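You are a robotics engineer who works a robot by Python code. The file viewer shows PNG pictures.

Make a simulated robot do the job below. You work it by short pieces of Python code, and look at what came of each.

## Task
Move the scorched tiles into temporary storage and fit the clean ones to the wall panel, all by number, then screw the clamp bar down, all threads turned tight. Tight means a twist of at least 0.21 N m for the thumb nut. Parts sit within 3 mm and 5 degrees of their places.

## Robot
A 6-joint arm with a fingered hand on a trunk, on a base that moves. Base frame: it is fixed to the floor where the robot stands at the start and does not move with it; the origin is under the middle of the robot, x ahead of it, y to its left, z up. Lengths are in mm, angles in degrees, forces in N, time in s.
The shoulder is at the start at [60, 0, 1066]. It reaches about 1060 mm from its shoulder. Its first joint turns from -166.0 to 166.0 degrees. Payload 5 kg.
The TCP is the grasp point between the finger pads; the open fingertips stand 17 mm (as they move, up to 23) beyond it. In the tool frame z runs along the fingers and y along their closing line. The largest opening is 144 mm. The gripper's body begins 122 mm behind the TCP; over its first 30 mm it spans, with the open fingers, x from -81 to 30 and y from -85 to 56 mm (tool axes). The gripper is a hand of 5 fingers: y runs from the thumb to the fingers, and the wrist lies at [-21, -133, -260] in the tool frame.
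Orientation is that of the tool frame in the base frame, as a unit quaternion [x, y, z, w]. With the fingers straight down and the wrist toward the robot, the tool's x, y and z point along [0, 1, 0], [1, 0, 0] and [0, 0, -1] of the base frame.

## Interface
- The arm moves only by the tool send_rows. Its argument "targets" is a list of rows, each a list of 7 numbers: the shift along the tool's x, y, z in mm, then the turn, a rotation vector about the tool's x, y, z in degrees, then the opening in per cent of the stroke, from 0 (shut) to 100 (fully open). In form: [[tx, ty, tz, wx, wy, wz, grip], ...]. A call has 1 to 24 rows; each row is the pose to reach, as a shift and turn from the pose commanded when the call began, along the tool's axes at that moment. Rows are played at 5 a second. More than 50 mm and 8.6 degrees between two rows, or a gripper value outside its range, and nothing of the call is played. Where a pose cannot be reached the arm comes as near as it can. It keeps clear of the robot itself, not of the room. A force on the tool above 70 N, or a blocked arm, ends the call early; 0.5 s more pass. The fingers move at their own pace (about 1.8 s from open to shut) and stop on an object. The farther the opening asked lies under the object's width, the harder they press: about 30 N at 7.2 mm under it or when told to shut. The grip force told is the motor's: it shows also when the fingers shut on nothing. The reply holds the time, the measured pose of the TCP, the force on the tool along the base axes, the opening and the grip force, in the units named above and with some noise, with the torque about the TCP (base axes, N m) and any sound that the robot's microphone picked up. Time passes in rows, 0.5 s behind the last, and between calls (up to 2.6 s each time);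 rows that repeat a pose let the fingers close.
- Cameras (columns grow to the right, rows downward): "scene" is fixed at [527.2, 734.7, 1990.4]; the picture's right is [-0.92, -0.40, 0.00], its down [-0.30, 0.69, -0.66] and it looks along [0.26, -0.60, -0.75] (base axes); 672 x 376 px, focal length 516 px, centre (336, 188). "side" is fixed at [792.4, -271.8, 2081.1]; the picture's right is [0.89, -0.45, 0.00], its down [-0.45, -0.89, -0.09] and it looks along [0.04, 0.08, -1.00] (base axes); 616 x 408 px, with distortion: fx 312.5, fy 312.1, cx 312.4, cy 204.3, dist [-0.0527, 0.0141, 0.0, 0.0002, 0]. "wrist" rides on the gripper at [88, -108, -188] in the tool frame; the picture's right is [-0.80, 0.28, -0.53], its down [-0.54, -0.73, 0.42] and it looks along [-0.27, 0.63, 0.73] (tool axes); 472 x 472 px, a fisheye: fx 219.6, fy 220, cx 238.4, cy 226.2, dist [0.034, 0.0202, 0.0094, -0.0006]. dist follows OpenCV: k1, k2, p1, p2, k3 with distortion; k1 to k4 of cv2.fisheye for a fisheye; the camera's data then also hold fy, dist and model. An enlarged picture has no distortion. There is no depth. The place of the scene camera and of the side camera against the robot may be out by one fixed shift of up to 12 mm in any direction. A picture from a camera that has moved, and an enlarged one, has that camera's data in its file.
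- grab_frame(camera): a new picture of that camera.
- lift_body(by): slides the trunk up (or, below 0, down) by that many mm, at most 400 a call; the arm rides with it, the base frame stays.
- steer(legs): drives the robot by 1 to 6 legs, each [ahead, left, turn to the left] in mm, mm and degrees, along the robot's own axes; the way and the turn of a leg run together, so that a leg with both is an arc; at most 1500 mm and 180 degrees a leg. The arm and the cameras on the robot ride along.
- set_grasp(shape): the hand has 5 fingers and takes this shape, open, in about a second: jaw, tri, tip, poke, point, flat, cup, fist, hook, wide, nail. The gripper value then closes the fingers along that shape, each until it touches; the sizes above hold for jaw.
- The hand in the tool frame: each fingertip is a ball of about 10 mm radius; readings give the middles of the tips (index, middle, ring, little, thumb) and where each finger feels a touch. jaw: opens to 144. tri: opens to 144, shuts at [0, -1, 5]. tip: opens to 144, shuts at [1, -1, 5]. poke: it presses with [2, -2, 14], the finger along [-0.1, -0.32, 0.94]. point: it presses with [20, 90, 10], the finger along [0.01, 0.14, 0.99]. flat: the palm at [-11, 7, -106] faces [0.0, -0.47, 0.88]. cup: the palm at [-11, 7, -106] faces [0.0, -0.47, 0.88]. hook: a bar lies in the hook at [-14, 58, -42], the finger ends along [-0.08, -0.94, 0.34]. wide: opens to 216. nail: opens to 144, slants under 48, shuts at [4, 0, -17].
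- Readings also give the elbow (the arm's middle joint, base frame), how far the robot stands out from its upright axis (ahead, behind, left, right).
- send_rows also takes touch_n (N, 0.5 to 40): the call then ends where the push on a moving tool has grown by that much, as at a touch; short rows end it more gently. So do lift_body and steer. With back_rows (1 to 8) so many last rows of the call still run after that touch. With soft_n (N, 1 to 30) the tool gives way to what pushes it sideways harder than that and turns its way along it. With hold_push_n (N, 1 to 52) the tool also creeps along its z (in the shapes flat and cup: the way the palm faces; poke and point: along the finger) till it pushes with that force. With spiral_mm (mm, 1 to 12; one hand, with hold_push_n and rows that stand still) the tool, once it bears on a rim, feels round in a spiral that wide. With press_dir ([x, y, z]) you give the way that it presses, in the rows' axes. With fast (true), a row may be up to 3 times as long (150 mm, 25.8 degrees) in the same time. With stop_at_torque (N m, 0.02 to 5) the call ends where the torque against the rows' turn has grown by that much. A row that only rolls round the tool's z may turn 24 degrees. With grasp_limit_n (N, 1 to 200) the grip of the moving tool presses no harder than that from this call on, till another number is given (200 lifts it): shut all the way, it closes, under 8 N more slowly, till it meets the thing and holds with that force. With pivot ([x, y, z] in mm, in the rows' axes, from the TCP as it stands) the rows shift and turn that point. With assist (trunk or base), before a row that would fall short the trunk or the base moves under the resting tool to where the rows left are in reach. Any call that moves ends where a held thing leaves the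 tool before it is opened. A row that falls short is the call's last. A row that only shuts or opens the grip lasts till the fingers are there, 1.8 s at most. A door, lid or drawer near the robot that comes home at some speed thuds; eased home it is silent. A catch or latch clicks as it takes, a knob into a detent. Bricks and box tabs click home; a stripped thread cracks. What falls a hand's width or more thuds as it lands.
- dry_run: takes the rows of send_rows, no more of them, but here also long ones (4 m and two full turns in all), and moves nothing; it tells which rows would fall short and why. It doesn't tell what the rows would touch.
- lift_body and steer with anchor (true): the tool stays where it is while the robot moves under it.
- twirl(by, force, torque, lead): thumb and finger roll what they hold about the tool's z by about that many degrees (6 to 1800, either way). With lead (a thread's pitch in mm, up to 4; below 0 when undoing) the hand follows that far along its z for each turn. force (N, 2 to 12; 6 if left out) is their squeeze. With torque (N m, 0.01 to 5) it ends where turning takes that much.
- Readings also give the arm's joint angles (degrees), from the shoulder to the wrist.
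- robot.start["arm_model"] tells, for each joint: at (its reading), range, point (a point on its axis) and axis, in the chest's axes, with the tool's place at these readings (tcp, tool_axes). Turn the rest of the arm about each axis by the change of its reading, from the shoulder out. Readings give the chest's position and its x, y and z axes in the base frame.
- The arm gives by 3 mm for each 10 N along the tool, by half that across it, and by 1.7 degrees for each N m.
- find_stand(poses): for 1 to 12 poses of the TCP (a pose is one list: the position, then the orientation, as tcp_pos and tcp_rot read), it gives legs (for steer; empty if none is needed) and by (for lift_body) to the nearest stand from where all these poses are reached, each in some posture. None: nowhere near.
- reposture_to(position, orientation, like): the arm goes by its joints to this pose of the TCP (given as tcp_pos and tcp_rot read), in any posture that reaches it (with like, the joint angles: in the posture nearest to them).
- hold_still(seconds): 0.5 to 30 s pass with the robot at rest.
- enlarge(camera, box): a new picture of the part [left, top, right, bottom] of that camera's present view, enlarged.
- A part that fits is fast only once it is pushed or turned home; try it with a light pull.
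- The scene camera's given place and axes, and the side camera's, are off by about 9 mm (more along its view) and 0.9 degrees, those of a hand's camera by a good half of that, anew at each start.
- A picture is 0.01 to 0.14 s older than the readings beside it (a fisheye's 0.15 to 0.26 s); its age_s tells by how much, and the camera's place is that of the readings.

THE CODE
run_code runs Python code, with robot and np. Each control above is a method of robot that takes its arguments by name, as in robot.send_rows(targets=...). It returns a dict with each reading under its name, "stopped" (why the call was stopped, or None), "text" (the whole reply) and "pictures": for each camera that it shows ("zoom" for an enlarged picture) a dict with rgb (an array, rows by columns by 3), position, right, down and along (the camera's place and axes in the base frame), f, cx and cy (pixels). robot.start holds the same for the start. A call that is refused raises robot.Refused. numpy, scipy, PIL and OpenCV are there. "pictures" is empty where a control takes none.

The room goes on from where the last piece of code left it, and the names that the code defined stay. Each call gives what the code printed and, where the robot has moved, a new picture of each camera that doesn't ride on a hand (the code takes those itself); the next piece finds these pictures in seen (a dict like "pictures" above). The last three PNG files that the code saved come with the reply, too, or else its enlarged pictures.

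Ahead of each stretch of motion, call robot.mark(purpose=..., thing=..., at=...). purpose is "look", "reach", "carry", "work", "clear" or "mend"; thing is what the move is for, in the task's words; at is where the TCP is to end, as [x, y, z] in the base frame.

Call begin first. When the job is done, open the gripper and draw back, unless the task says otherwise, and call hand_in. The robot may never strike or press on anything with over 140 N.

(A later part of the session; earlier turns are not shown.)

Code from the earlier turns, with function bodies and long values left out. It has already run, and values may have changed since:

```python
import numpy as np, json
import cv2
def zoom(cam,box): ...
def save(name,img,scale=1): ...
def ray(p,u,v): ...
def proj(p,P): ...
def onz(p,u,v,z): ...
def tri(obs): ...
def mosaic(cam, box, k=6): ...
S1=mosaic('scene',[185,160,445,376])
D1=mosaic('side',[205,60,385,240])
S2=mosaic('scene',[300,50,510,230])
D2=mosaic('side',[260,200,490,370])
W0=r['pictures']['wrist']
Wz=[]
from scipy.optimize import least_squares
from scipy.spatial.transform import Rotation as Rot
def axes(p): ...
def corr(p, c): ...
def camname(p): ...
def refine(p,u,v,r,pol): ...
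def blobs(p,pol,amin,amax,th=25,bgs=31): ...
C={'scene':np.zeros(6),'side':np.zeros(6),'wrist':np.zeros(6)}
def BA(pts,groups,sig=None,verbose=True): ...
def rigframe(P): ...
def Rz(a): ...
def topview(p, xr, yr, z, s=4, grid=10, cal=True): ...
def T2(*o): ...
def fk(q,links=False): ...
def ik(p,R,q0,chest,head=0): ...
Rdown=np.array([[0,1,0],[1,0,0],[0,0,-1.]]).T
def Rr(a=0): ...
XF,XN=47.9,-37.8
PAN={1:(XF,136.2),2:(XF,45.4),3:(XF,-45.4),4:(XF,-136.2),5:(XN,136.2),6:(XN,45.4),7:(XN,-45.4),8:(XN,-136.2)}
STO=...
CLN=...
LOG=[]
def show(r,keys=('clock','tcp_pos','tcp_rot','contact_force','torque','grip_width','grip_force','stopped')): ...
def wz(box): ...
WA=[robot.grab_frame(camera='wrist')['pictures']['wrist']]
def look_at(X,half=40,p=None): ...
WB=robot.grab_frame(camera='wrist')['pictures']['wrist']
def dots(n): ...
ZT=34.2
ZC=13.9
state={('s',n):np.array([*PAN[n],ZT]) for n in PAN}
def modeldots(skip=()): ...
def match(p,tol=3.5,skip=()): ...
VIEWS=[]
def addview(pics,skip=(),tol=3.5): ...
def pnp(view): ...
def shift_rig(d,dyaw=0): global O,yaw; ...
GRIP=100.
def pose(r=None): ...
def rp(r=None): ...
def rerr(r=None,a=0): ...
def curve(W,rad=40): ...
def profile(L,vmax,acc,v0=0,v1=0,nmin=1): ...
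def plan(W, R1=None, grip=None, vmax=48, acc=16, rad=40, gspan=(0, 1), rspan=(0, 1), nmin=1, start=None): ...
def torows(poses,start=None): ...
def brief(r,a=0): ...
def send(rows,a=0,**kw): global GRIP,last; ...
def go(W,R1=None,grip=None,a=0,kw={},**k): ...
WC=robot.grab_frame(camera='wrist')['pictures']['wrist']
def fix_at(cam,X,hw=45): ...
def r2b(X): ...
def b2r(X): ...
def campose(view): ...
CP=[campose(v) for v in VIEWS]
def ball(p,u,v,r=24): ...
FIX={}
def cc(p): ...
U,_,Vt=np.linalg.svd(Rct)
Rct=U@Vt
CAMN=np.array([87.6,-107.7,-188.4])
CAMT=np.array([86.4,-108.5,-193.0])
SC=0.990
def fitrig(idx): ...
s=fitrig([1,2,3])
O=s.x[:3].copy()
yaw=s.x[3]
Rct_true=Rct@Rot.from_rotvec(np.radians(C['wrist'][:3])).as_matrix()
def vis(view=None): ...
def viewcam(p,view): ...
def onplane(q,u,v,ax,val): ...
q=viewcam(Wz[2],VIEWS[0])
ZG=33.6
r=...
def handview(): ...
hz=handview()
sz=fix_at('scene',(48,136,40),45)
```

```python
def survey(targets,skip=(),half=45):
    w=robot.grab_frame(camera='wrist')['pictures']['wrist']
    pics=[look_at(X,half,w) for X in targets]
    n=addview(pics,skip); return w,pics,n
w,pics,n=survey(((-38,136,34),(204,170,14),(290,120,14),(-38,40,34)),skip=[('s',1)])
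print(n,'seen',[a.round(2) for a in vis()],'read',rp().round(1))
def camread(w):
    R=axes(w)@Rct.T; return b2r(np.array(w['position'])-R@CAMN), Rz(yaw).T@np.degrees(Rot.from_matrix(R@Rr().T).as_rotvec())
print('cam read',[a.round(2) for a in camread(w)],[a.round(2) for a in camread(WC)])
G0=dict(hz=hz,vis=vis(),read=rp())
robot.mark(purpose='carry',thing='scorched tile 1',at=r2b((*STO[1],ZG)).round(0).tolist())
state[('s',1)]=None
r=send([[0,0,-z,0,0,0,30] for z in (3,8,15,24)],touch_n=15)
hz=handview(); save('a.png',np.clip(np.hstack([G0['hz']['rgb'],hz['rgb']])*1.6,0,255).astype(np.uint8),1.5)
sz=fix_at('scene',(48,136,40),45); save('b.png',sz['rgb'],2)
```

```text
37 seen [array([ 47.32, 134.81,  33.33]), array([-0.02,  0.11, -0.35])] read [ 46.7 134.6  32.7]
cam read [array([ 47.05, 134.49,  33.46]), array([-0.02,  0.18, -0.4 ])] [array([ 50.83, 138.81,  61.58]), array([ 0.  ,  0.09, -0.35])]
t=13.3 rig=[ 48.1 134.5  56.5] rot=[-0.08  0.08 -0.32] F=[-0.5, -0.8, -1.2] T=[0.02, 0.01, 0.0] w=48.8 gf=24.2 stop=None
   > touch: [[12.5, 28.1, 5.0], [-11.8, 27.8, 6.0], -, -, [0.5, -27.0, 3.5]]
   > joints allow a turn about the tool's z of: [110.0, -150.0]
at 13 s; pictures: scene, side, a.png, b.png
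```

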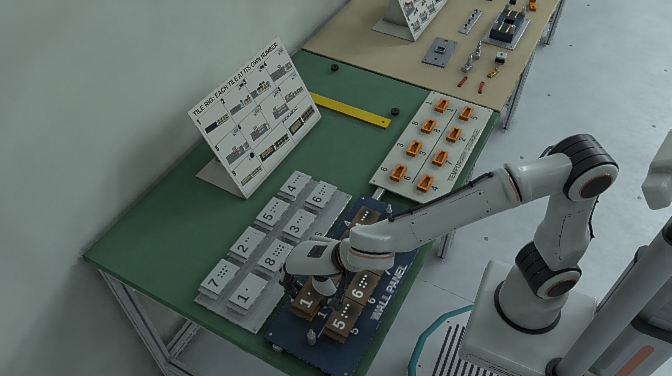

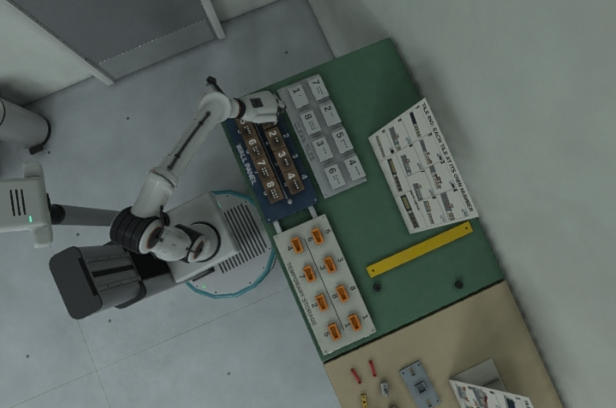

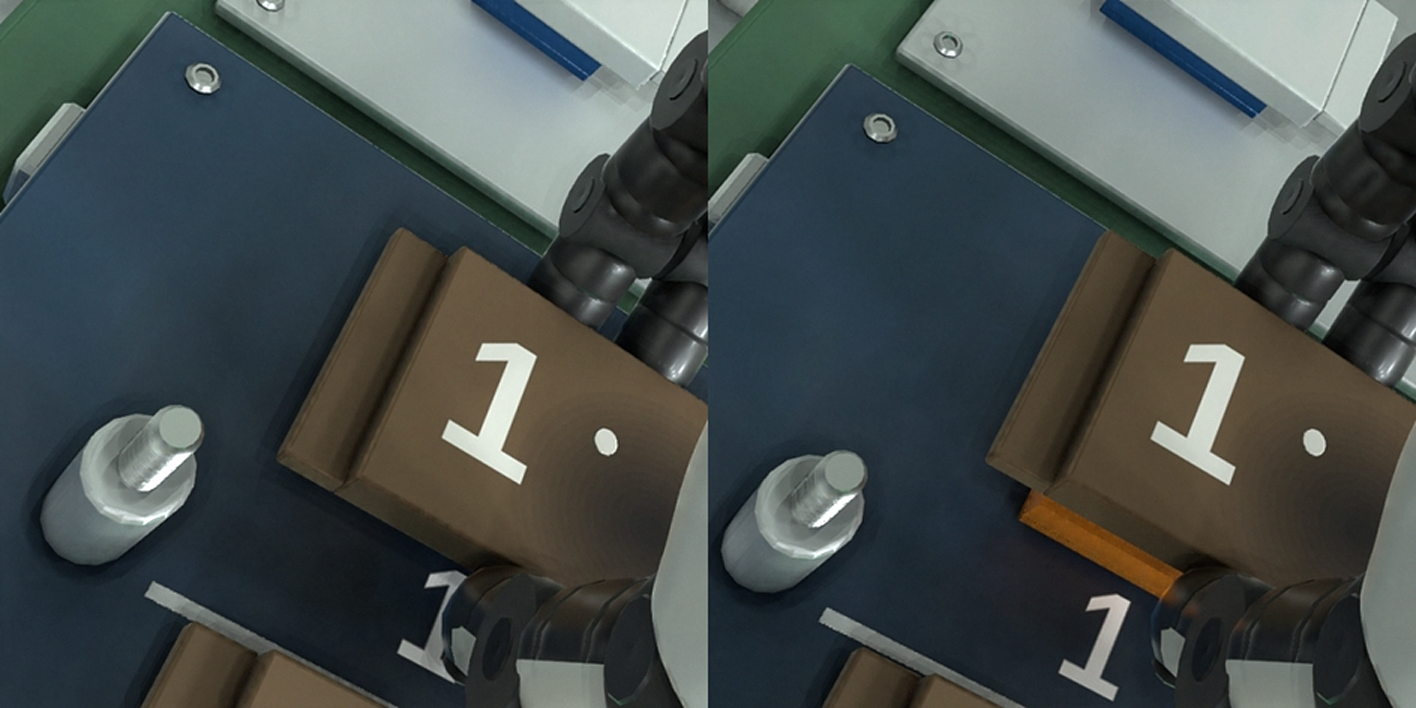

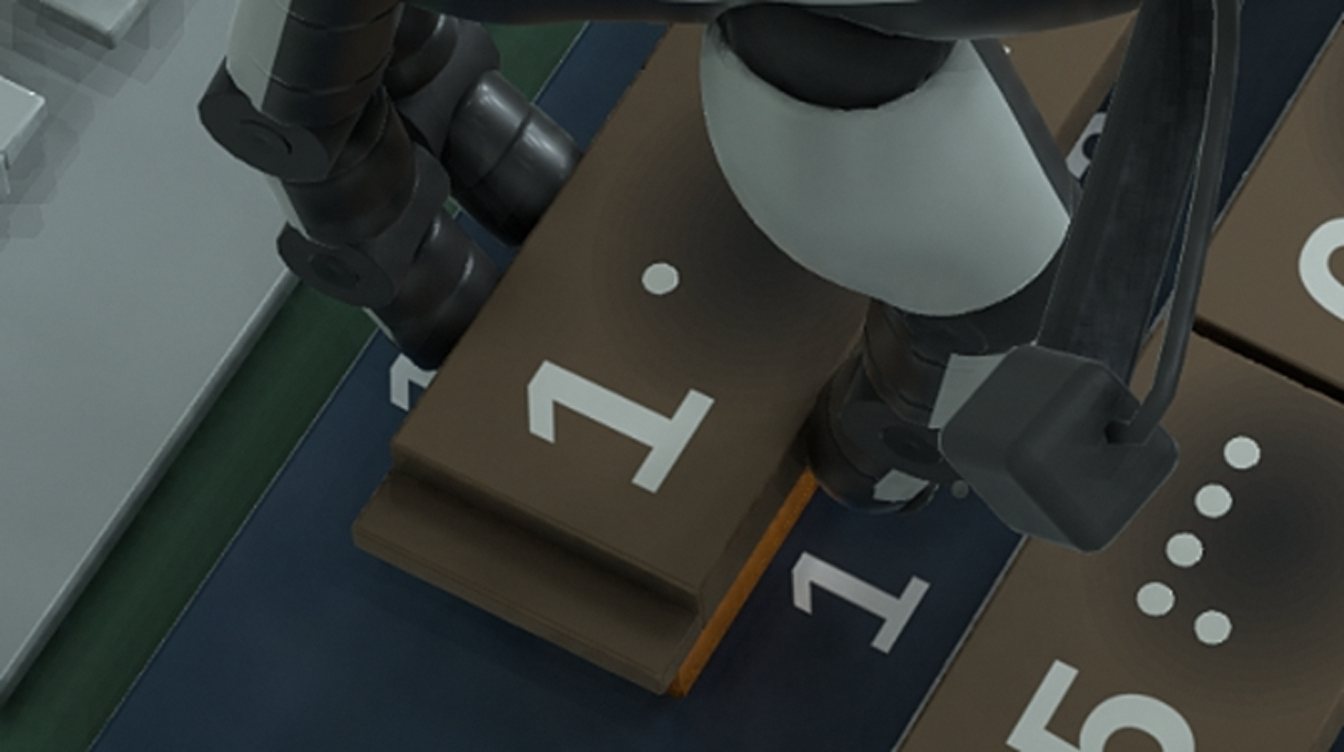

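```python
off=G0['vis'][0]-np.array([*PAN[1],0])   # TCP against the tile's place
print(off)
tgt=np.array([*STO[1],0])+off
ps=plan([(PAN[1][0],PAN[1][1]-5,95),(tgt[0],tgt[1]+5,95),tgt+[0,0,22]],rad=30)
rows=torows(ps); print(len(rows))
d=robot.dry_run(targets=rows); print(d['text'])
if 'short' not in d['text'] or 'no row' in d['text'].lower():
    r=send(rows)
    w=robot.grab_frame(camera='wrist')['pictures']['wrist']; print(camread(w))
    hz=handview()
    save('a.png',np.clip(np.hstack([w['rgb'],hz['rgb']])*1.5,0,255).astype(np.uint8),1.7)
    sz=fix_at('scene',(*STO[1],40),45); save('b.png',sz['rgb'],2)
```

```text
[-0.58477592 -1.39026154 33.32780959]
22
every row is in reach
fingertips at the last pose, as now bent (base frame): [[837.0, -641.0, 921.0], [835.0, -665.0, 921.0], [793.0, -686.0, 1019.0], [790.0, -703.0, 1026.0], [766.0, -649.0, 922.0]]
t=18.8 rig=[  52.1 -727.7   51.5] rot=[0.32 0.01 0.16] F=[-0.7, -0.2, -0.9] T=[0.01, -0.01, 0.03] w=48.9 gf=23.4 stop=None
   > touch: [[12.1, 28.3, 4.6], [-12.4, 27.7, 4.6], -, -, [-0.8, -27.4, 4.1]]
   > joints allow a turn about the tool's z of: [150.0, -40.0]
(array([  50.88328795, -729.38685902,   53.18013202]), array([ 0.27498308, -0.01992315,  0.1392343 ]))
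at 19 s; pictures: scene, side, a.png, b.png
```

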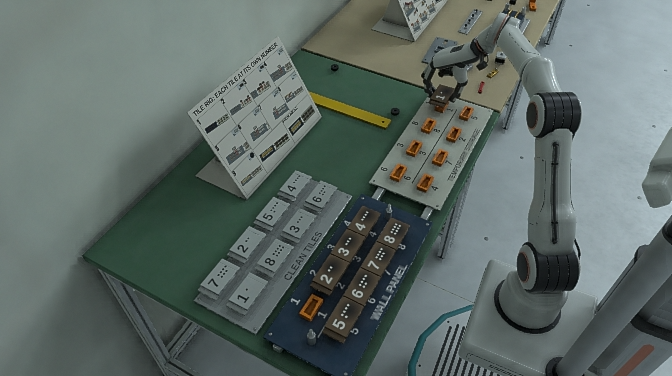

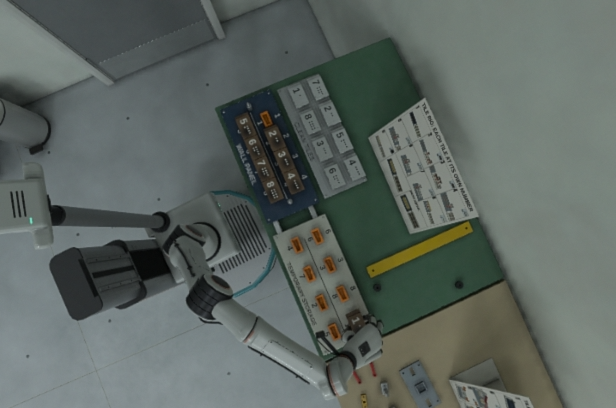

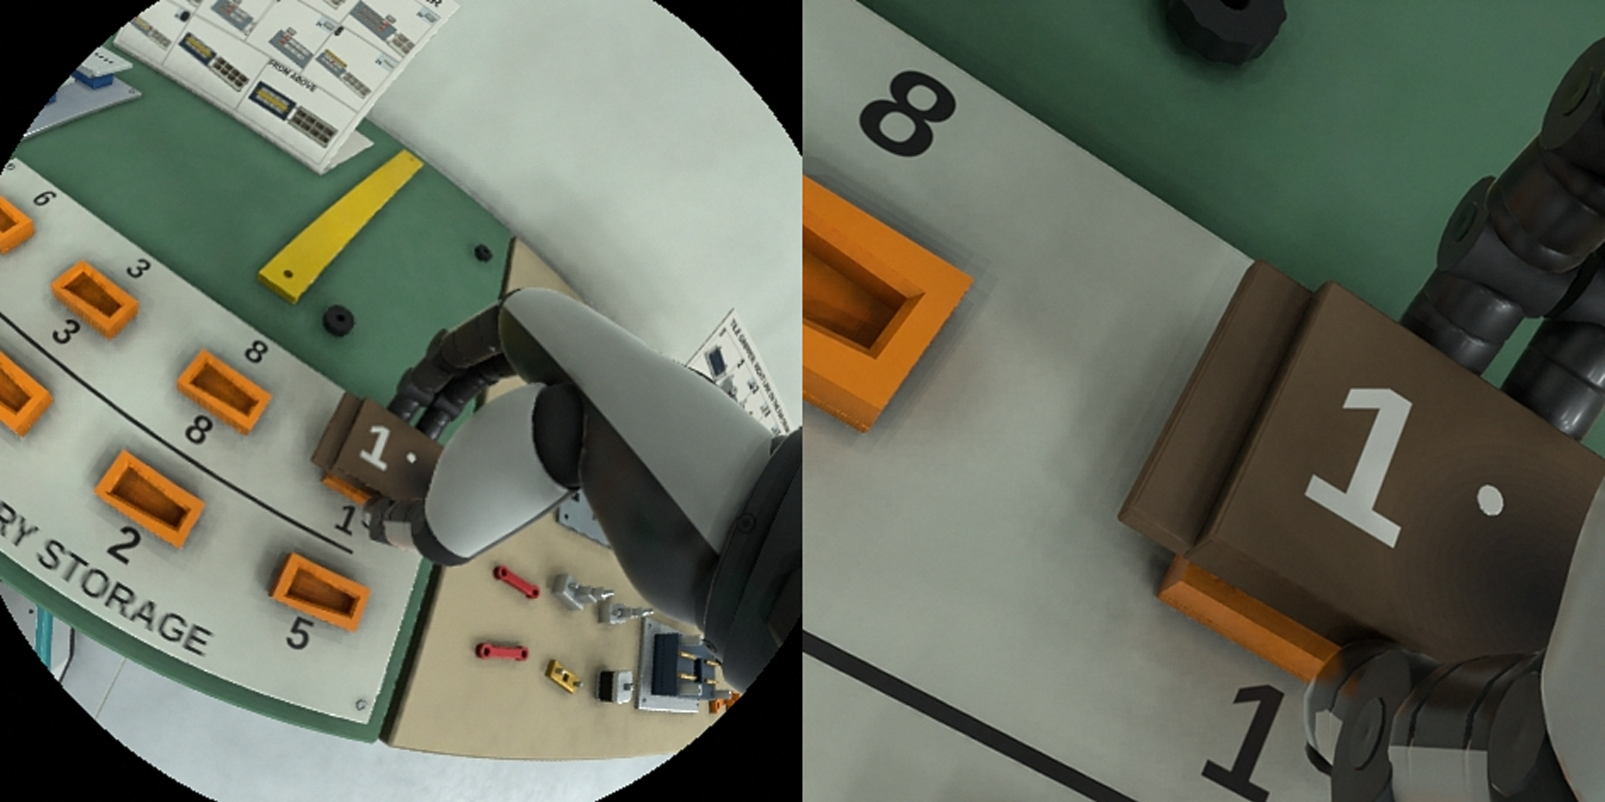

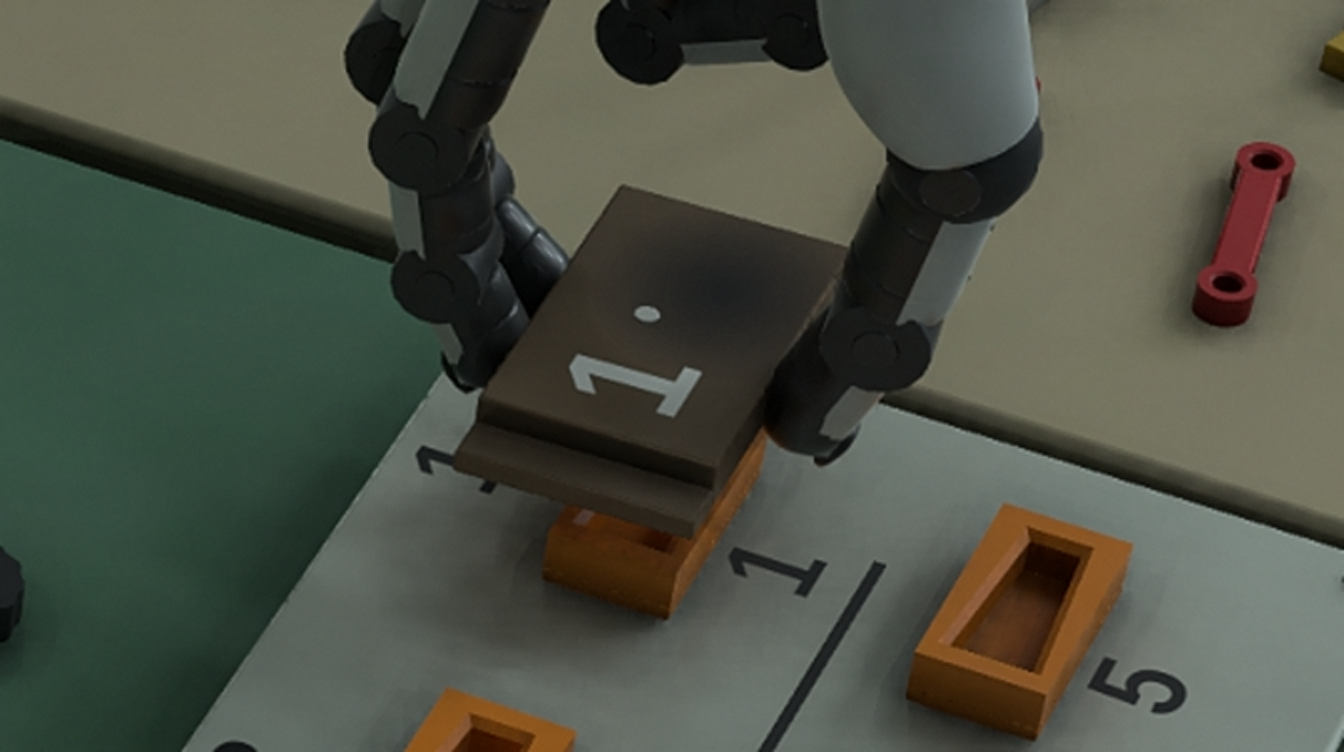

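```python
def patch(q,c,z,hx,hy,s=5):
    ys=c[1]+np.arange(hy*s,-hy*s-1,-1)/s; xs=c[0]+np.arange(hx*s,-hx*s-1,-1)/s
    Y,X=np.meshgrid(ys,xs); Q=r2b(np.stack([X.ravel(),Y.ravel(),np.full(X.size,z)],1))
    uv=proj(q,Q).astype(np.float32).reshape(*X.shape,2); H,W=q['rgb'].shape[:2]
    ok=(uv[...,0]>0)&(uv[...,0]<W-1)&(uv[...,1]>0)&(uv[...,1]<H-1)
    g=cv2.cvtColor(q['rgb'],cv2.COLOR_RGB2GRAY).astype(np.float32)
    return cv2.remap(g,uv[...,0],uv[...,1],cv2.INTER_CUBIC,borderMode=cv2.BORDER_REPLICATE),ok
def tm(q,lm,m=7,s=5):
    c,z,hx,hy,T=lm
    I,ok=patch(q,c,z,hx+m,hy+m,s)
    if not ok[m*s:-m*s,m*s:-m*s].all(): return None
    I=cv2.GaussianBlur(I,(0,0),1.5)
    S=cv2.matchTemplate(I,T,cv2.TM_CCOEFF_NORMED); i,j=np.unravel_index(S.argmax(),S.shape)
    if min(i,j)==0 or max(i,j)==S.shape[0]-1: return None
    di=0.5*(S[i-1,j]-S[i+1,j])/(S[i-1,j]-2*S[i,j]+S[i+1,j]); dj=0.5*(S[i,j-1]-S[i,j+1])/(S[i,j-1]-2*S[i,j]+S[i,j+1])
    return np.array([-(i+di-m*s)/s,-(j+dj-m*s)/s]),S.max()
def mklm(q,c,z,hx,hy):
    T,ok=patch(q,c,z,hx,hy); return (np.array(c,float),z,hx,hy,cv2.GaussianBlur(T,(0,0),0.8))
save('a.png',topview(D2,(-110,110),(-790,-310),0,3))
LM={}
for n,(x,y) in STO.items():
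    LM[('st',n,'near')]=mklm(cc(D2),(x-29,y),0,12,10)
    if x>0: LM[('st',n,'far')]=mklm(cc(D2),(x+46,y),0,12,10)
for i,y in enumerate(np.arange(-440,-680,-36)): LM[('st','txt',i)]=mklm(cc(D2),(-95,y),0,10,16)
for k,lm in LM.items():
    a=tm(cc(S2),lm); print(k,None if a is None else (a[0].round(2),round(float(a[1]),2)))
```

```text
('st', 6, 'near') (array([0.16, 0.11]), 0.99)
('st', 6, 'far') (array([0.09, 0.06]), 0.99)
('st', 3, 'near') (array([0.15, 0.03]), 1.0)
('st', 3, 'far') (array([0.01, 0.09]), 1.0)
('st', 8, 'near') (array([0.13, 0.28]), 0.99)
('st', 8, 'far') (array([0.1 , 0.27]), 0.99)
('st', 1, 'near') (array([0.15, 0.14]), 1.0)
('st', 1, 'far') (array([0.17, 0.1 ]), 1.0)
('st', 4, 'near') (array([0.14, 0.22]), 0.99)
('st', 7, 'near') (array([0.09, 0.17]), 0.99)
('st', 2, 'near') (array([0.2 , 0.33]), 1.0)
('st', 5, 'near') (array([0.15, 0.18]), 1.0)
('st', 'txt', 0) (array([0.05, 0.07]), 0.44)
('st', 'txt', 1) (array([0.1 , 0.08]), 0.74)
('st', 'txt', 2) (array([0.14, 0.19]), 1.0)
('st', 'txt', 3) (array([0.18, 0.23]), 1.0)
('st', 'txt', 4) (array([0.21, 0.25]), 1.0)
('st', 'txt', 5) (array([-0.  ,  0.08]), 0.99)
('st', 'txt', 6) (array([-0.07,  0.12]), 0.99)
at 19 s; pictures: a.png
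```

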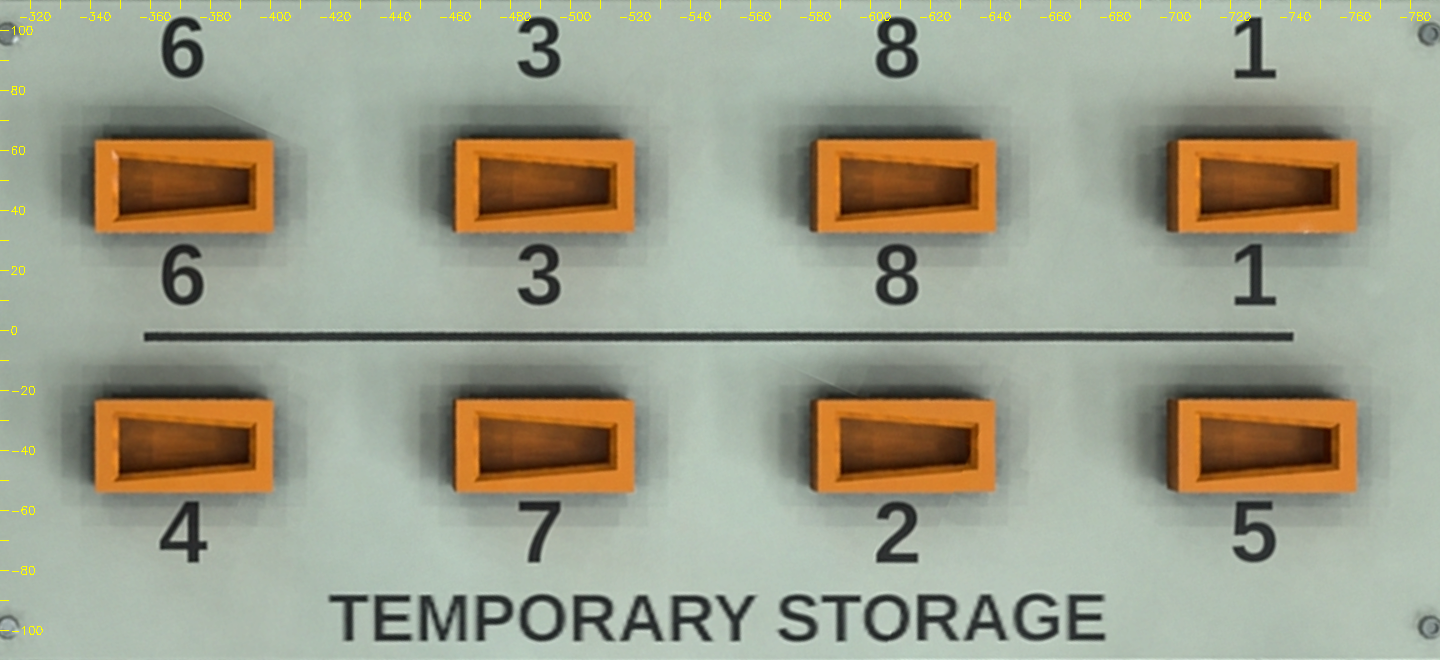

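```python
BOXES=[[20,100,150,230],[20,200,150,330],[110,170,240,300],[80,280,210,410],[110,70,240,200]]
def locate(skip=(),verbose=False,boxes=None,thr=0.85):
    w=robot.grab_frame(camera='wrist')['pictures']['wrist']
    pics=[wz(b) for b in (boxes or BOXES)]
    obs=[]
    for p in pics:
        q=cc(p); X=[];uv=[]
        for k,lm in LM.items():
            P0=r2b([*lm[0],lm[1]])
            if (P0-q['position'])@q['along']<30 or np.linalg.norm(P0-q['position'])>430: continue
            u,v=proj(q,P0)[0]
            if not(0<u<472 and 0<v<472): continue
            a=tm(q,lm)
            if a is None or a[1]<thr: continue
            X.append([*lm[0],lm[1]]); uv.append(proj(q,r2b([*(lm[0]+a[0]),lm[1]]))[0])
        for x,m in match(p,3.5,skip):
            if np.linalg.norm(r2b(x)-q['position'])<450: X.append(x); uv.append(m)
        if X: obs.append(({k:v for k,v in p.items() if k!='rgb'},np.array(X),np.array(uv)))
    def res(c):
        return np.concatenate([((proj(corr(p,c),r2b(X))-uv)/0.5).ravel() for p,X,uv in obs]+[(c[:3]-C['wrist'][:3])/0.15,(c[3:]-C['wrist'][3:])/3])
    s=least_squares(res,C['wrist'],loss='cauchy',f_scale=1.5)
    q=corr(w,s.x); Rt=Rz(yaw).T@axes(q)@Rct_true.T
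    pos=b2r(q['position'])-Rt@CAMT/SC; rot=np.degrees(Rot.from_matrix(Rt@Rdown.T).as_rotvec())
    cr=camread(w); n=sum(len(o[1]) for o in obs)
    e=np.abs(s.fun[:-6])*0.5
    print(f'   seen {pos.round(2)} {rot.round(2)} n={n} med={np.median(e):.2f} out={(e>2).sum()} | seen-read {(pos-cr[0]).round(1)} {(rot-cr[1]).round(2)}')
    return dict(pos=pos,rot=rot,c=s.x,w=w,pics=pics,n=n,read=cr,Rt=Rt)
L=locate()
def inhand(h0,h1,verbose=True):
    # shift of the held tile between two hand views, as a rigid motion in the tool frame (by its top face)
    def top(h):
        q=dict(h); q['position']=CAMT; q['right'],q['down'],q['along']=Rct_true.T
        s=5; xs=np.arange(42,-12,-1/s); ys=np.arange(24,-24,-1/s); X,Y=np.meshgrid(xs,ys)
        uv=proj(q,np.stack([X.ravel(),Y.ravel(),np.full(X.size,-0.8)],1)).astype(np.float32).reshape(*X.shape,2)
        g=cv2.cvtColor(h['rgb'],cv2.COLOR_RGB2GRAY).astype(np.float32)
        return cv2.GaussianBlur(cv2.remap(g,uv[...,0],uv[...,1],cv2.INTER_CUBIC),(0,0),2)
    a,b=top(h0),top(h1); M=np.eye(2,3,dtype=np.float32); m=np.zeros(a.shape,np.uint8); m[20:-20,35:-10]=1
    try: cc_,M=cv2.findTransformECC(a,b,M,cv2.MOTION_EUCLIDEAN,(3,80,1e-5),m,1)
    except Exception as ex: print('   inhand failed'); return None
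    c=np.array([42*5,24*5,1.]); d=(M@c-c[:2])/5
    out=np.array([-d[1],-d[0]]); ang=-np.degrees(np.arctan2(M[1,0],M[0,0]))
    if verbose: print(f'   in hand: shift (rig x,y) {out.round(2)} turn {ang:.2f} cc={cc_:.3f}')
    return out,ang
inhand(G0['hz'],hz)
save('a.png',np.hstack([p['rgb'] for p in L['pics'][:4]]))
```

```text
seen [  50.97 -729.6    52.56] [ 0.3  -0.07  0.21] n=10 med=0.06 out=0 | seen-read [ 0.1 -0.2 -0.6] [ 0.03 -0.05  0.07]
   in hand: shift (rig x,y) [ 0.25 -0.21] turn -0.08 cc=0.996
at 19 s; pictures: a.png
```

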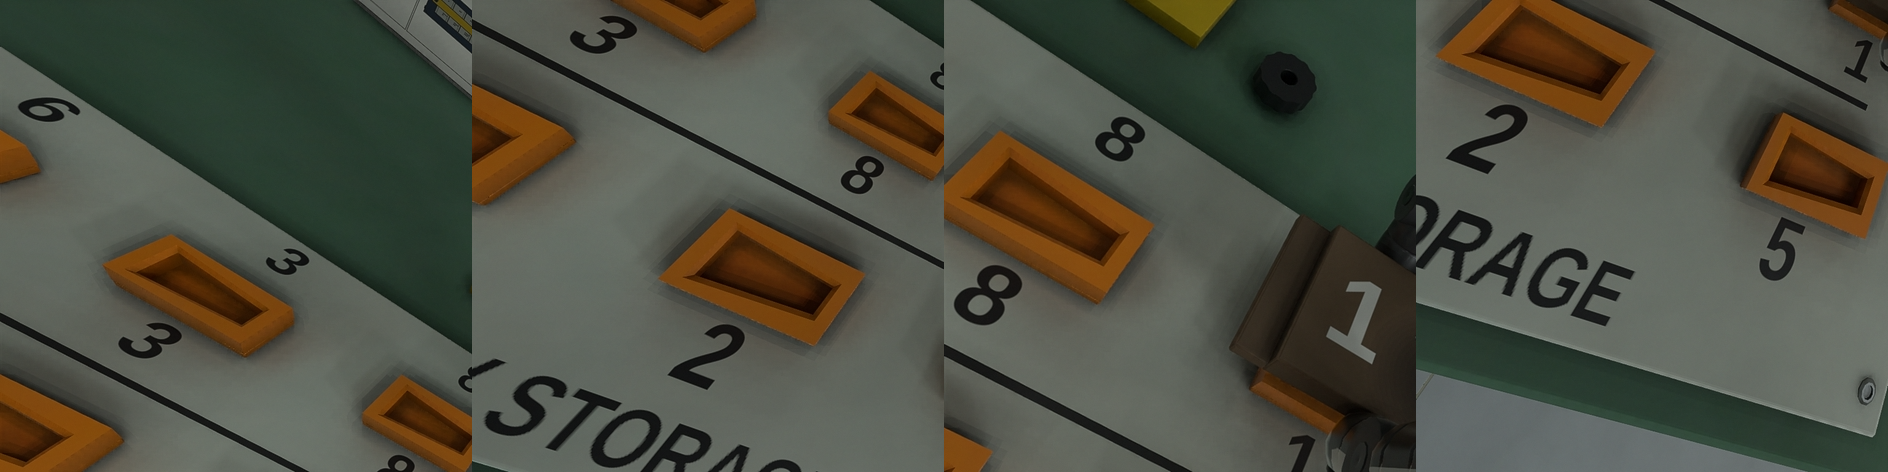

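```python
RC=Rot.from_rotvec(Rz(yaw)@np.radians([0.19,0,0.28])).as_matrix()@Rr()   # commanded orientation, as I track it
def rows_rel(steps,R1=None):
    # steps: (delta in rig axes, share of the turn, grip)
    global RC
    R1=RC if R1 is None else R1; rv=np.degrees(Rot.from_matrix(RC.T@R1).as_rotvec())
    rows=[[*(RC.T@Rz(yaw)@(np.array(d,float)*SC)).round(2).tolist(),*(rv*f).round(3).tolist(),round(float(g),2)] for d,f,g in steps]
    RC=R1; return rows
def insert(L,goal,press=1.2,tn=12):
    d=np.array(goal)-L['pos']; d[2]-=press; h=-d[2]
    zs=[2.0]+list(np.linspace(2.0,h,int(np.ceil((h-2)/4.9))+1)[1:])
    return send(rows_rel([([d[0],d[1],-z],1,GRIP) for z in zs],Rr()),touch_n=tn)
goal=np.array([*STO[1],0])+off-[0.25,-0.2,0]
r=insert(L,goal)
L=locate(); print('goal',goal.round(2)); hz=handview(); inhand(G0['hz'],hz)
sz=fix_at('scene',(*STO[1],40),45); save('b.png',sz['rgb'],2)
```

```text
t=20.7 rig=[  48.2 -729.4   37.6] rot=[ 0.08 -0.08  0.  ] F=[-0.6, -1.8, -1.2] T=[-0.05, 0.03, 0.0] w=49.5 gf=26.8 stop=stopped in row 5: the force on the tool changed by as much as was asked; the commanded pose now lies on the row's line, as far along as the tool got
   > touch: [[12.0, 26.8, 5.8], [-12.7, 27.8, 3.7], -, -, [-0.2, -27.1, 3.5]]
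   > joints allow a turn about the tool's z of: [150.0, -40.0]
   > stopped in row 5: the force on the tool changed by as much as was asked; the commanded pose now lies on the row's line, as far along as the tool got
   seen [  46.9  -728.09   37.54] [ 0.11 -0.28  0.06] n=8 med=0.08 out=0 | seen-read [-0.5  1.1  0.2] [ 0.03 -0.04  0.07]
goal [  47.07 -729.04   33.33]
   in hand: shift (rig x,y) [-0.13 -0.39] turn 0.70 cc=0.995
at 21 s; pictures: scene, side, b.png
```

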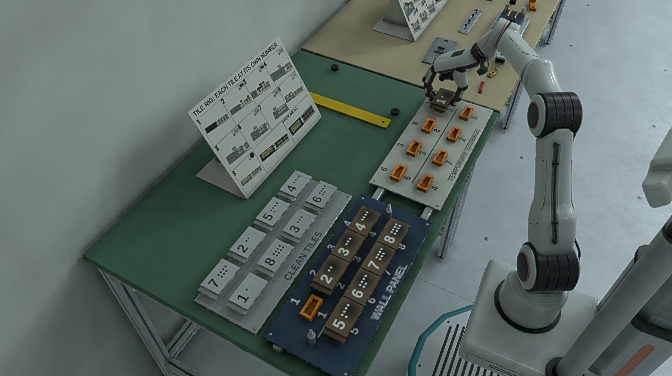

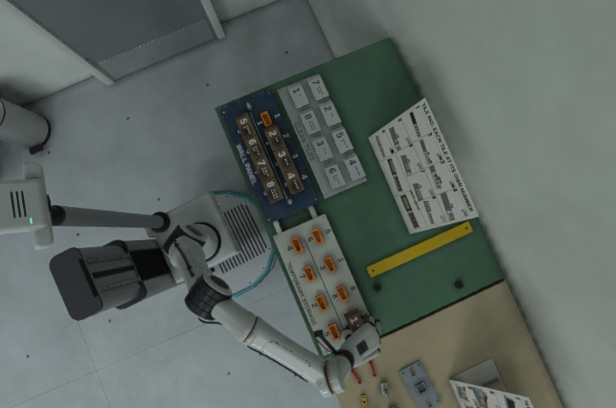

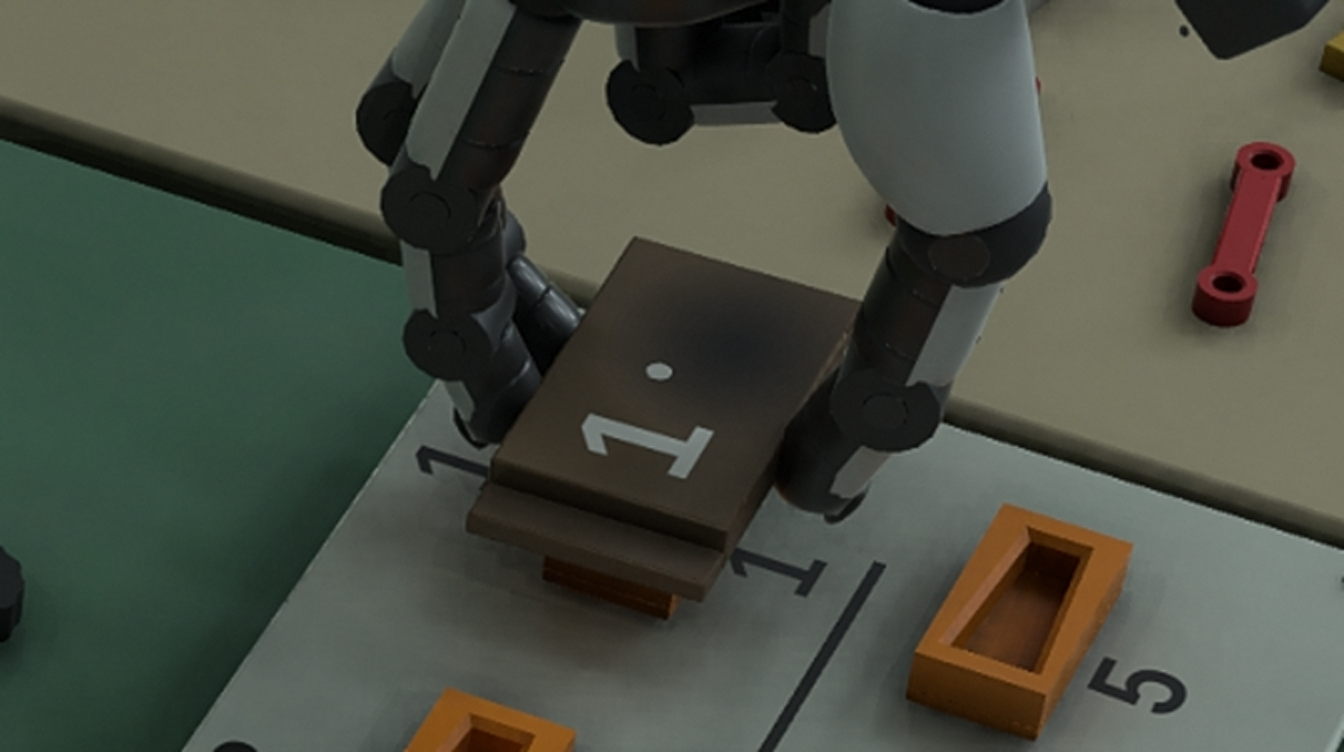

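```python
def texture(q,c,xr=(-26,26),yr=(-49,37),s=5):
    ys=np.arange(yr[1],yr[0],-1/s); xs=np.arange(xr[1],xr[0],-1/s); Y,X=np.meshgrid(ys,xs)
    Pl=np.stack([X.ravel(),Y.ravel(),np.zeros(X.size)],1); return Pl,X.shape
def edgefit(cams,c0,R0=np.eye(3),edges=None,n=1,iters=4,rng=(2.5,1.5,0.8,0.8),verbose=True):
    # 6-dof fit of a tile's top face by its edges and dots
    x=np.zeros(6); E=edges or [((27.5,38.3),(-27.5,38.3)),((27.5,38.3),(27.5,-50.3)),((-27.5,38.3),(-27.5,-50.3)),((27.5,-50.3),(-27.5,-50.3))]
    def place(x,Pl): return r2b(np.array(c0)+x[:3]+Pl@(Rot.from_rotvec(np.radians(x[3:])).as_matrix()@R0).T)
    return place
def wire(q,c,Rm=np.eye(3),k=2,gain=1.7):
    im=cv2.resize(np.clip(q['rgb']*gain,0,255).astype(np.uint8),None,fx=k,fy=k,interpolation=cv2.INTER_CUBIC)
    polys=[[(27.5,38.3,0),(-27.5,38.3,0),(-27.5,-50.3,0),(27.5,-50.3,0)],[(27.5,50.3,-5.7),(-27.5,50.3,-5.7),(-27.5,50.3,-11),(27.5,50.3,-11)]]
    for pl in polys:
        uv=(proj(q,r2b(np.array(c)+np.array(pl)@Rm.T))+0.5)*k-0.5
        cv2.polylines(im,[np.round(uv*16).astype(np.int32)],True,(255,255,0),1,cv2.LINE_AA,4)
    return im
hq=corr(hz,L['c']); sq=cc(sz)
d0=r2b(np.array([*STO[1],38.4])+dots(1)[0])
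a=refine(hz,*proj(hq,d0)[0],18,1); b=refine(sz,*proj(sq,d0)[0],12,1)
X,e=tri([(hq,*a),(sq,*b)]); print('tile centre by dot',(b2r(X)-dots(1)[0]).round(2),np.round(e,2),'place',STO[1])
c=b2r(X)-dots(1)[0]
save('a.png',wire(hq,c)); save('b.png',wire(sq,c))
```

```text
tile centre by dot [  49.11 -727.64   37.83] [0.02 0.02] place (47.9, -727.85)
at 21 s; pictures: a.png, b.png
```

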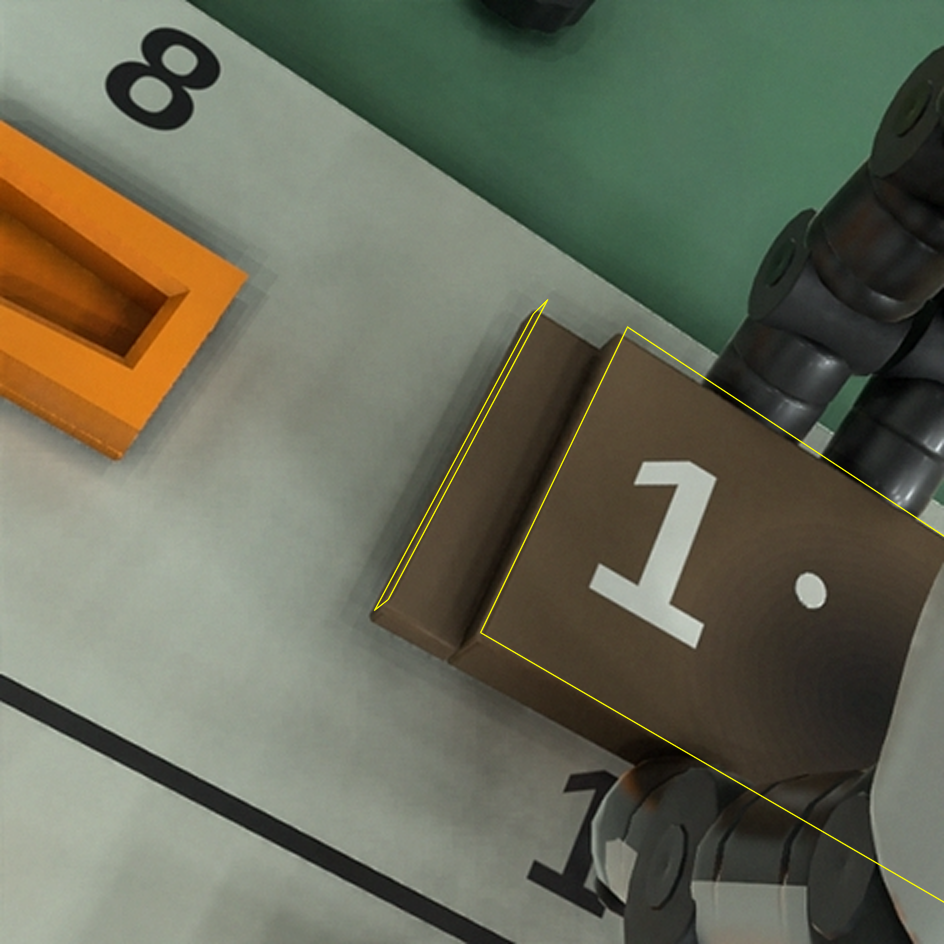

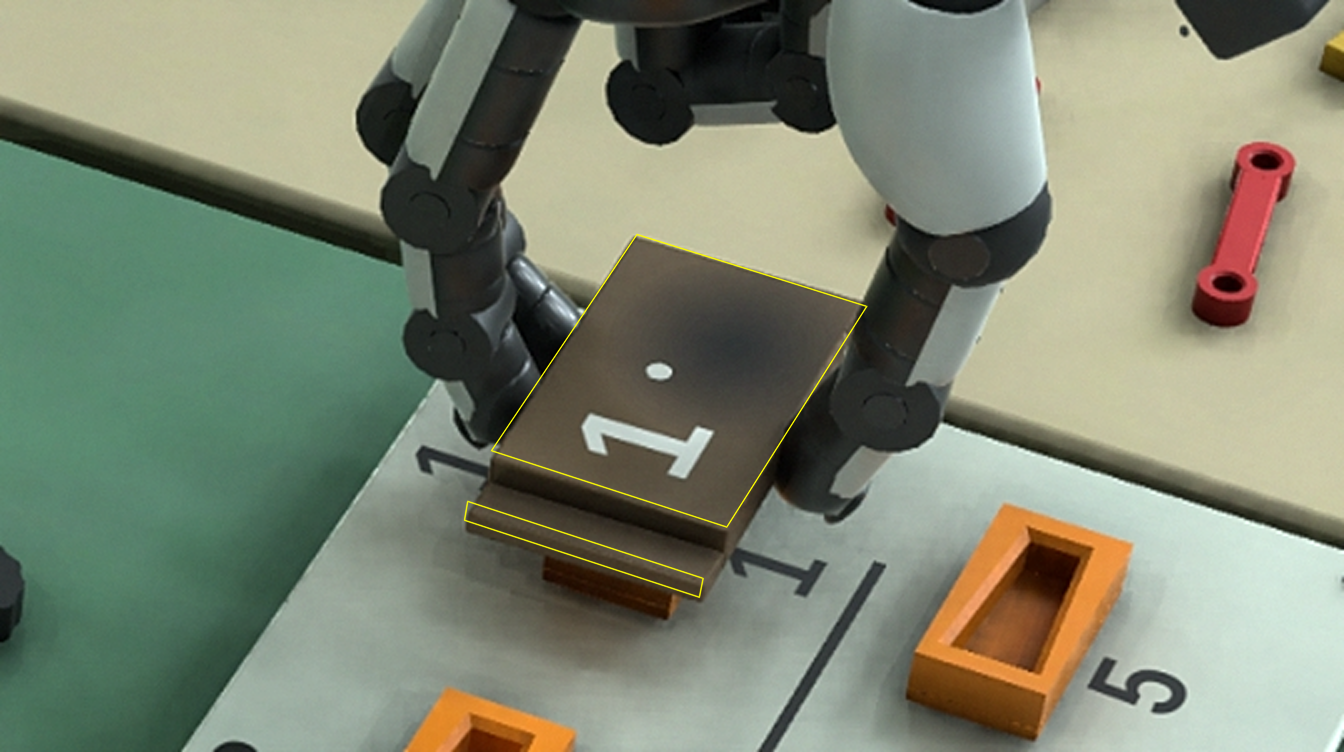

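```python
from scipy.ndimage import map_coordinates, gaussian_filter
TS=4
_xs=np.arange(24,-24.01,-1/TS); _ys=np.arange(35,-41.01,-1/TS); _Y,_X=np.meshgrid(_ys,_xs)
PL=np.stack([_X.ravel(),_Y.ravel(),np.zeros(_X.size)],1)
def samp(q,c,Rm):
    uv=proj(q,r2b(np.array(c)+PL@Rm.T)); 
    if 'g' not in q: q['g']=cv2.cvtColor(q['rgb'],cv2.COLOR_RGB2GRAY).astype(np.float32)
    H,W=q['g'].shape; ok=((uv[:,0]>2)&(uv[:,0]<W-3)&(uv[:,1]>2)&(uv[:,1]<H-3)).reshape(_X.shape)
    return map_coordinates(q['g'],[uv[:,1],uv[:,0]],order=1,mode='nearest').reshape(_X.shape),ok
def bp(I,s=2.2): return gaussian_filter(I,s)-gaussian_filter(I,s*3.5)
TEX={}
qD=cc(D1)
for n in PAN:
    TEX[('s',n)]=samp(qD,(*PAN[n],ZT),np.eye(3))[0]; TEX[('c',n)]=samp(qD,(*CLN[n],ZC),np.eye(3))[0]
def tilepose(key,cams,c0,r0=(0,0,0),ymin=None):
    cams=[dict(q) for q in cams]; x=np.array([*c0,*r0],float)
    for s in (5,2.4):
        T=bp(TEX[key],s); T=T/T.std(); feat=gaussian_filter(np.abs(T),4)>0.45
        ms=[]
        for q in cams:
            m=feat&(np.abs(_X)<20)&(_Y<33)&(_Y>(ymin if ymin is not None else (-12 if camname0(q)=='wrist' else -37)))
            m&=cv2.erode(samp(q,x[:3],Rot.from_rotvec(np.radians(x[3:])).as_matrix())[1].astype(np.uint8),np.ones((15,15),np.uint8))>0
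            m[::2]=False; ms.append(m)
        def res(x):
            Rm=Rot.from_rotvec(np.radians(x[3:])).as_matrix(); out=[]
            for q,m in zip(cams,ms):
                I=bp(samp(q,x[:3],Rm)[0],s)[m]; t=T[m]; out.append((I-I.mean())/I.std()-(t-t.mean())/t.std())
            return np.concatenate(out)
        so=least_squares(res,x,loss='soft_l1',f_scale=0.3,diff_step=None,x_scale=[1,1,1,2,2,2],max_nfev=15,jac=lambda x:np.stack([(res(x+h)-res(x-h))/0.1 for h in np.eye(6)*0.05],1)); x=so.x
    return x[:3],x[3:],float(np.sqrt(np.mean(so.fun**2)))
def camname0(q): return 'wrist' if q['rgb'].shape[0]==472 and q['rgb'].shape[1]==472 else 'fix'
def toolcam(h,pos,rot):
    # the hand camera's picture h placed by a TCP pose in rig axes
    Rt=Rot.from_rotvec(np.radians(rot)).as_matrix()@Rdown; q=dict(h); q['position']=r2b(np.array(pos)+Rt@CAMT/SC); q['right'],q['down'],q['along']=(Rz(yaw)@Rt@Rct_true).T; return q
import time; t=time.time()
for nm,cams,c0 in (('at grasp',[toolcam(G0['hz'],*G0['vis'])],(*PAN[1],ZT)),('now wrist',[hq],c),('now both',[hq,sq],c),('scene',[sq],c)):
    p_,r_,e=tilepose(('s',1),cams,c0); print(nm,p_.round(2),r_.round(2),round(e,2),round(time.time()-t,1))
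```

```text
at grasp [ 49.43 135.58  33.64] [0.47 1.57 0.07] 0.1 4.7
now wrist [  48.98 -727.81   37.78] [-0.92  1.21  0.58] 0.1 9.2
now both [  48.93 -727.78   37.91] [-0.95  1.36  0.5 ] 0.09 15.5
scene [  49.5  -729.97   36.2 ] [-1.02  1.42  0.42] 0.08 19.3
at 21 s; pictures: none, as the robot has not moved
```

```python
r=send(rows_rel([([-0.3,0.3,-1.5],1,GRIP),([-0.5,0.5,-3],1,GRIP),([-0.5,0.5,-3],1,GRIP),([-0.5,0.5,-3],1,GRIP)]),touch_n=18)
L=locate(); hz=handview(); hq=corr(hz,L['c'])
print([np.round(a,2) for a in tilepose(('s',1),[hq],(*STO[1],L['pos'][2]+0.4))])
```

```text
t=21.6 rig=[  47.4 -727.6   36.2] rot=[-0.07 -0.25  0.  ] F=[-0.7, -4.6, 0.6] T=[-0.09, -0.01, -0.05] w=49.6 gf=26.3 stop=None
   > mean force: [0.01, -4.34, 1.17]
   > touch: [[12.2, 26.6, 4.8], [-13.0, 27.2, 3.4], -, -, [-1.0, -26.7, 4.1]]
   > joints allow a turn about the tool's z of: [150.0, -40.0]
   seen [  46.55 -727.53   36.38] [-0.13 -0.35  0.02] n=9 med=0.08 out=0 | seen-read [ 0.1  1.2 -0.8] [ 0.06 -0.05 -0.04]
[array([  48.65, -727.66,   36.73]), array([-1.3 ,  1.11,  0.72]), np.float64(0.1)]
at 22 s; pictures: scene, side, 149_zoom.png, 150_zoom.png, 151_zoom.png
```

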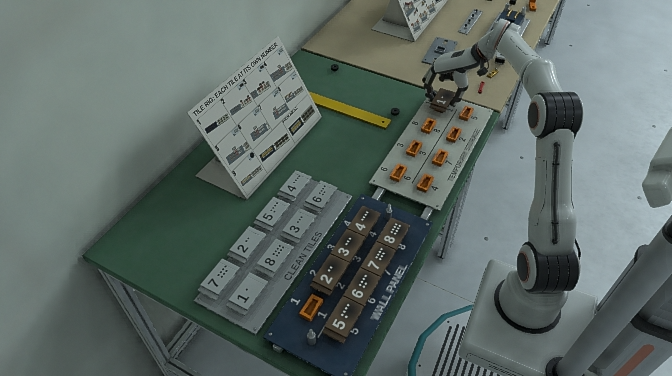

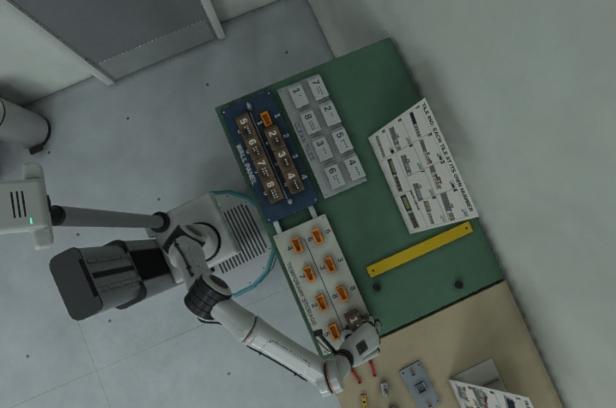

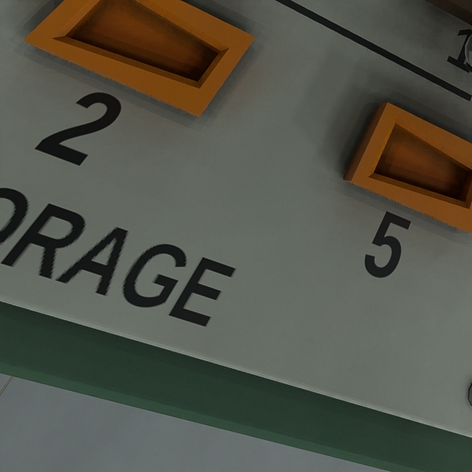

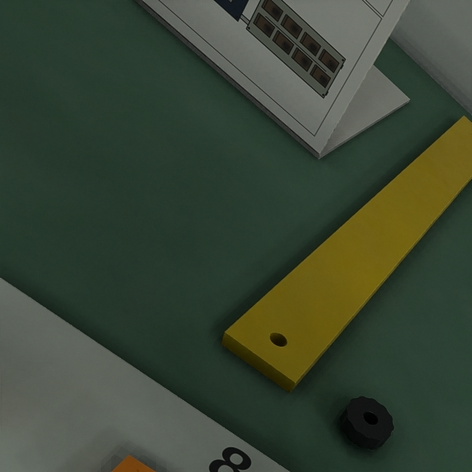

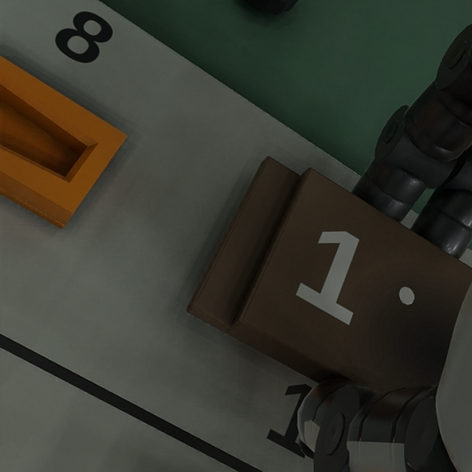

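```python
r=send(rows_rel([([0,-1.4,-1],1,GRIP),([0,-1.4,-3],1,GRIP),([0,-1.4,-3],1,GRIP),([0,-1.4,-3],1,GRIP)]),touch_n=18)
L=locate(); hz=handview(); hq=corr(hz,L['c'])
print([np.round(a,2) for a in tilepose(('s',1),[hq],(*STO[1],L['pos'][2]+0.4))])
sz=fix_at('scene',(*STO[1],40),45); save('b.png',sz['rgb'],2)
```

```text
t=22.8 rig=[  47.8 -729.6   34. ] rot=[0.16 0.01 0.08] F=[0.7, -3.7, 0.2] T=[-0.02, -0.05, -0.05] w=49.5 gf=25.6 stop=None
   > mean force: [-0.42, -2.6, 1.47]
   > touch: [[12.8, 28.1, 4.8], [-13.1, 28.6, 4.1], -, -, [-1.1, -26.6, 4.2]]
   > joints allow a turn about the tool's z of: [150.0, -40.0]
   seen [  46.76 -728.2    33.41] [ 0.14 -0.3   0.04] n=9 med=0.07 out=0 | seen-read [-0.8  0.2  0. ] [-0.01 -0.03 -0.05]
[array([  48.82, -728.32,   33.86]), array([0.2 , 1.16, 0.7 ]), np.float64(0.1)]
at 23 s; pictures: scene, side, b.png
```

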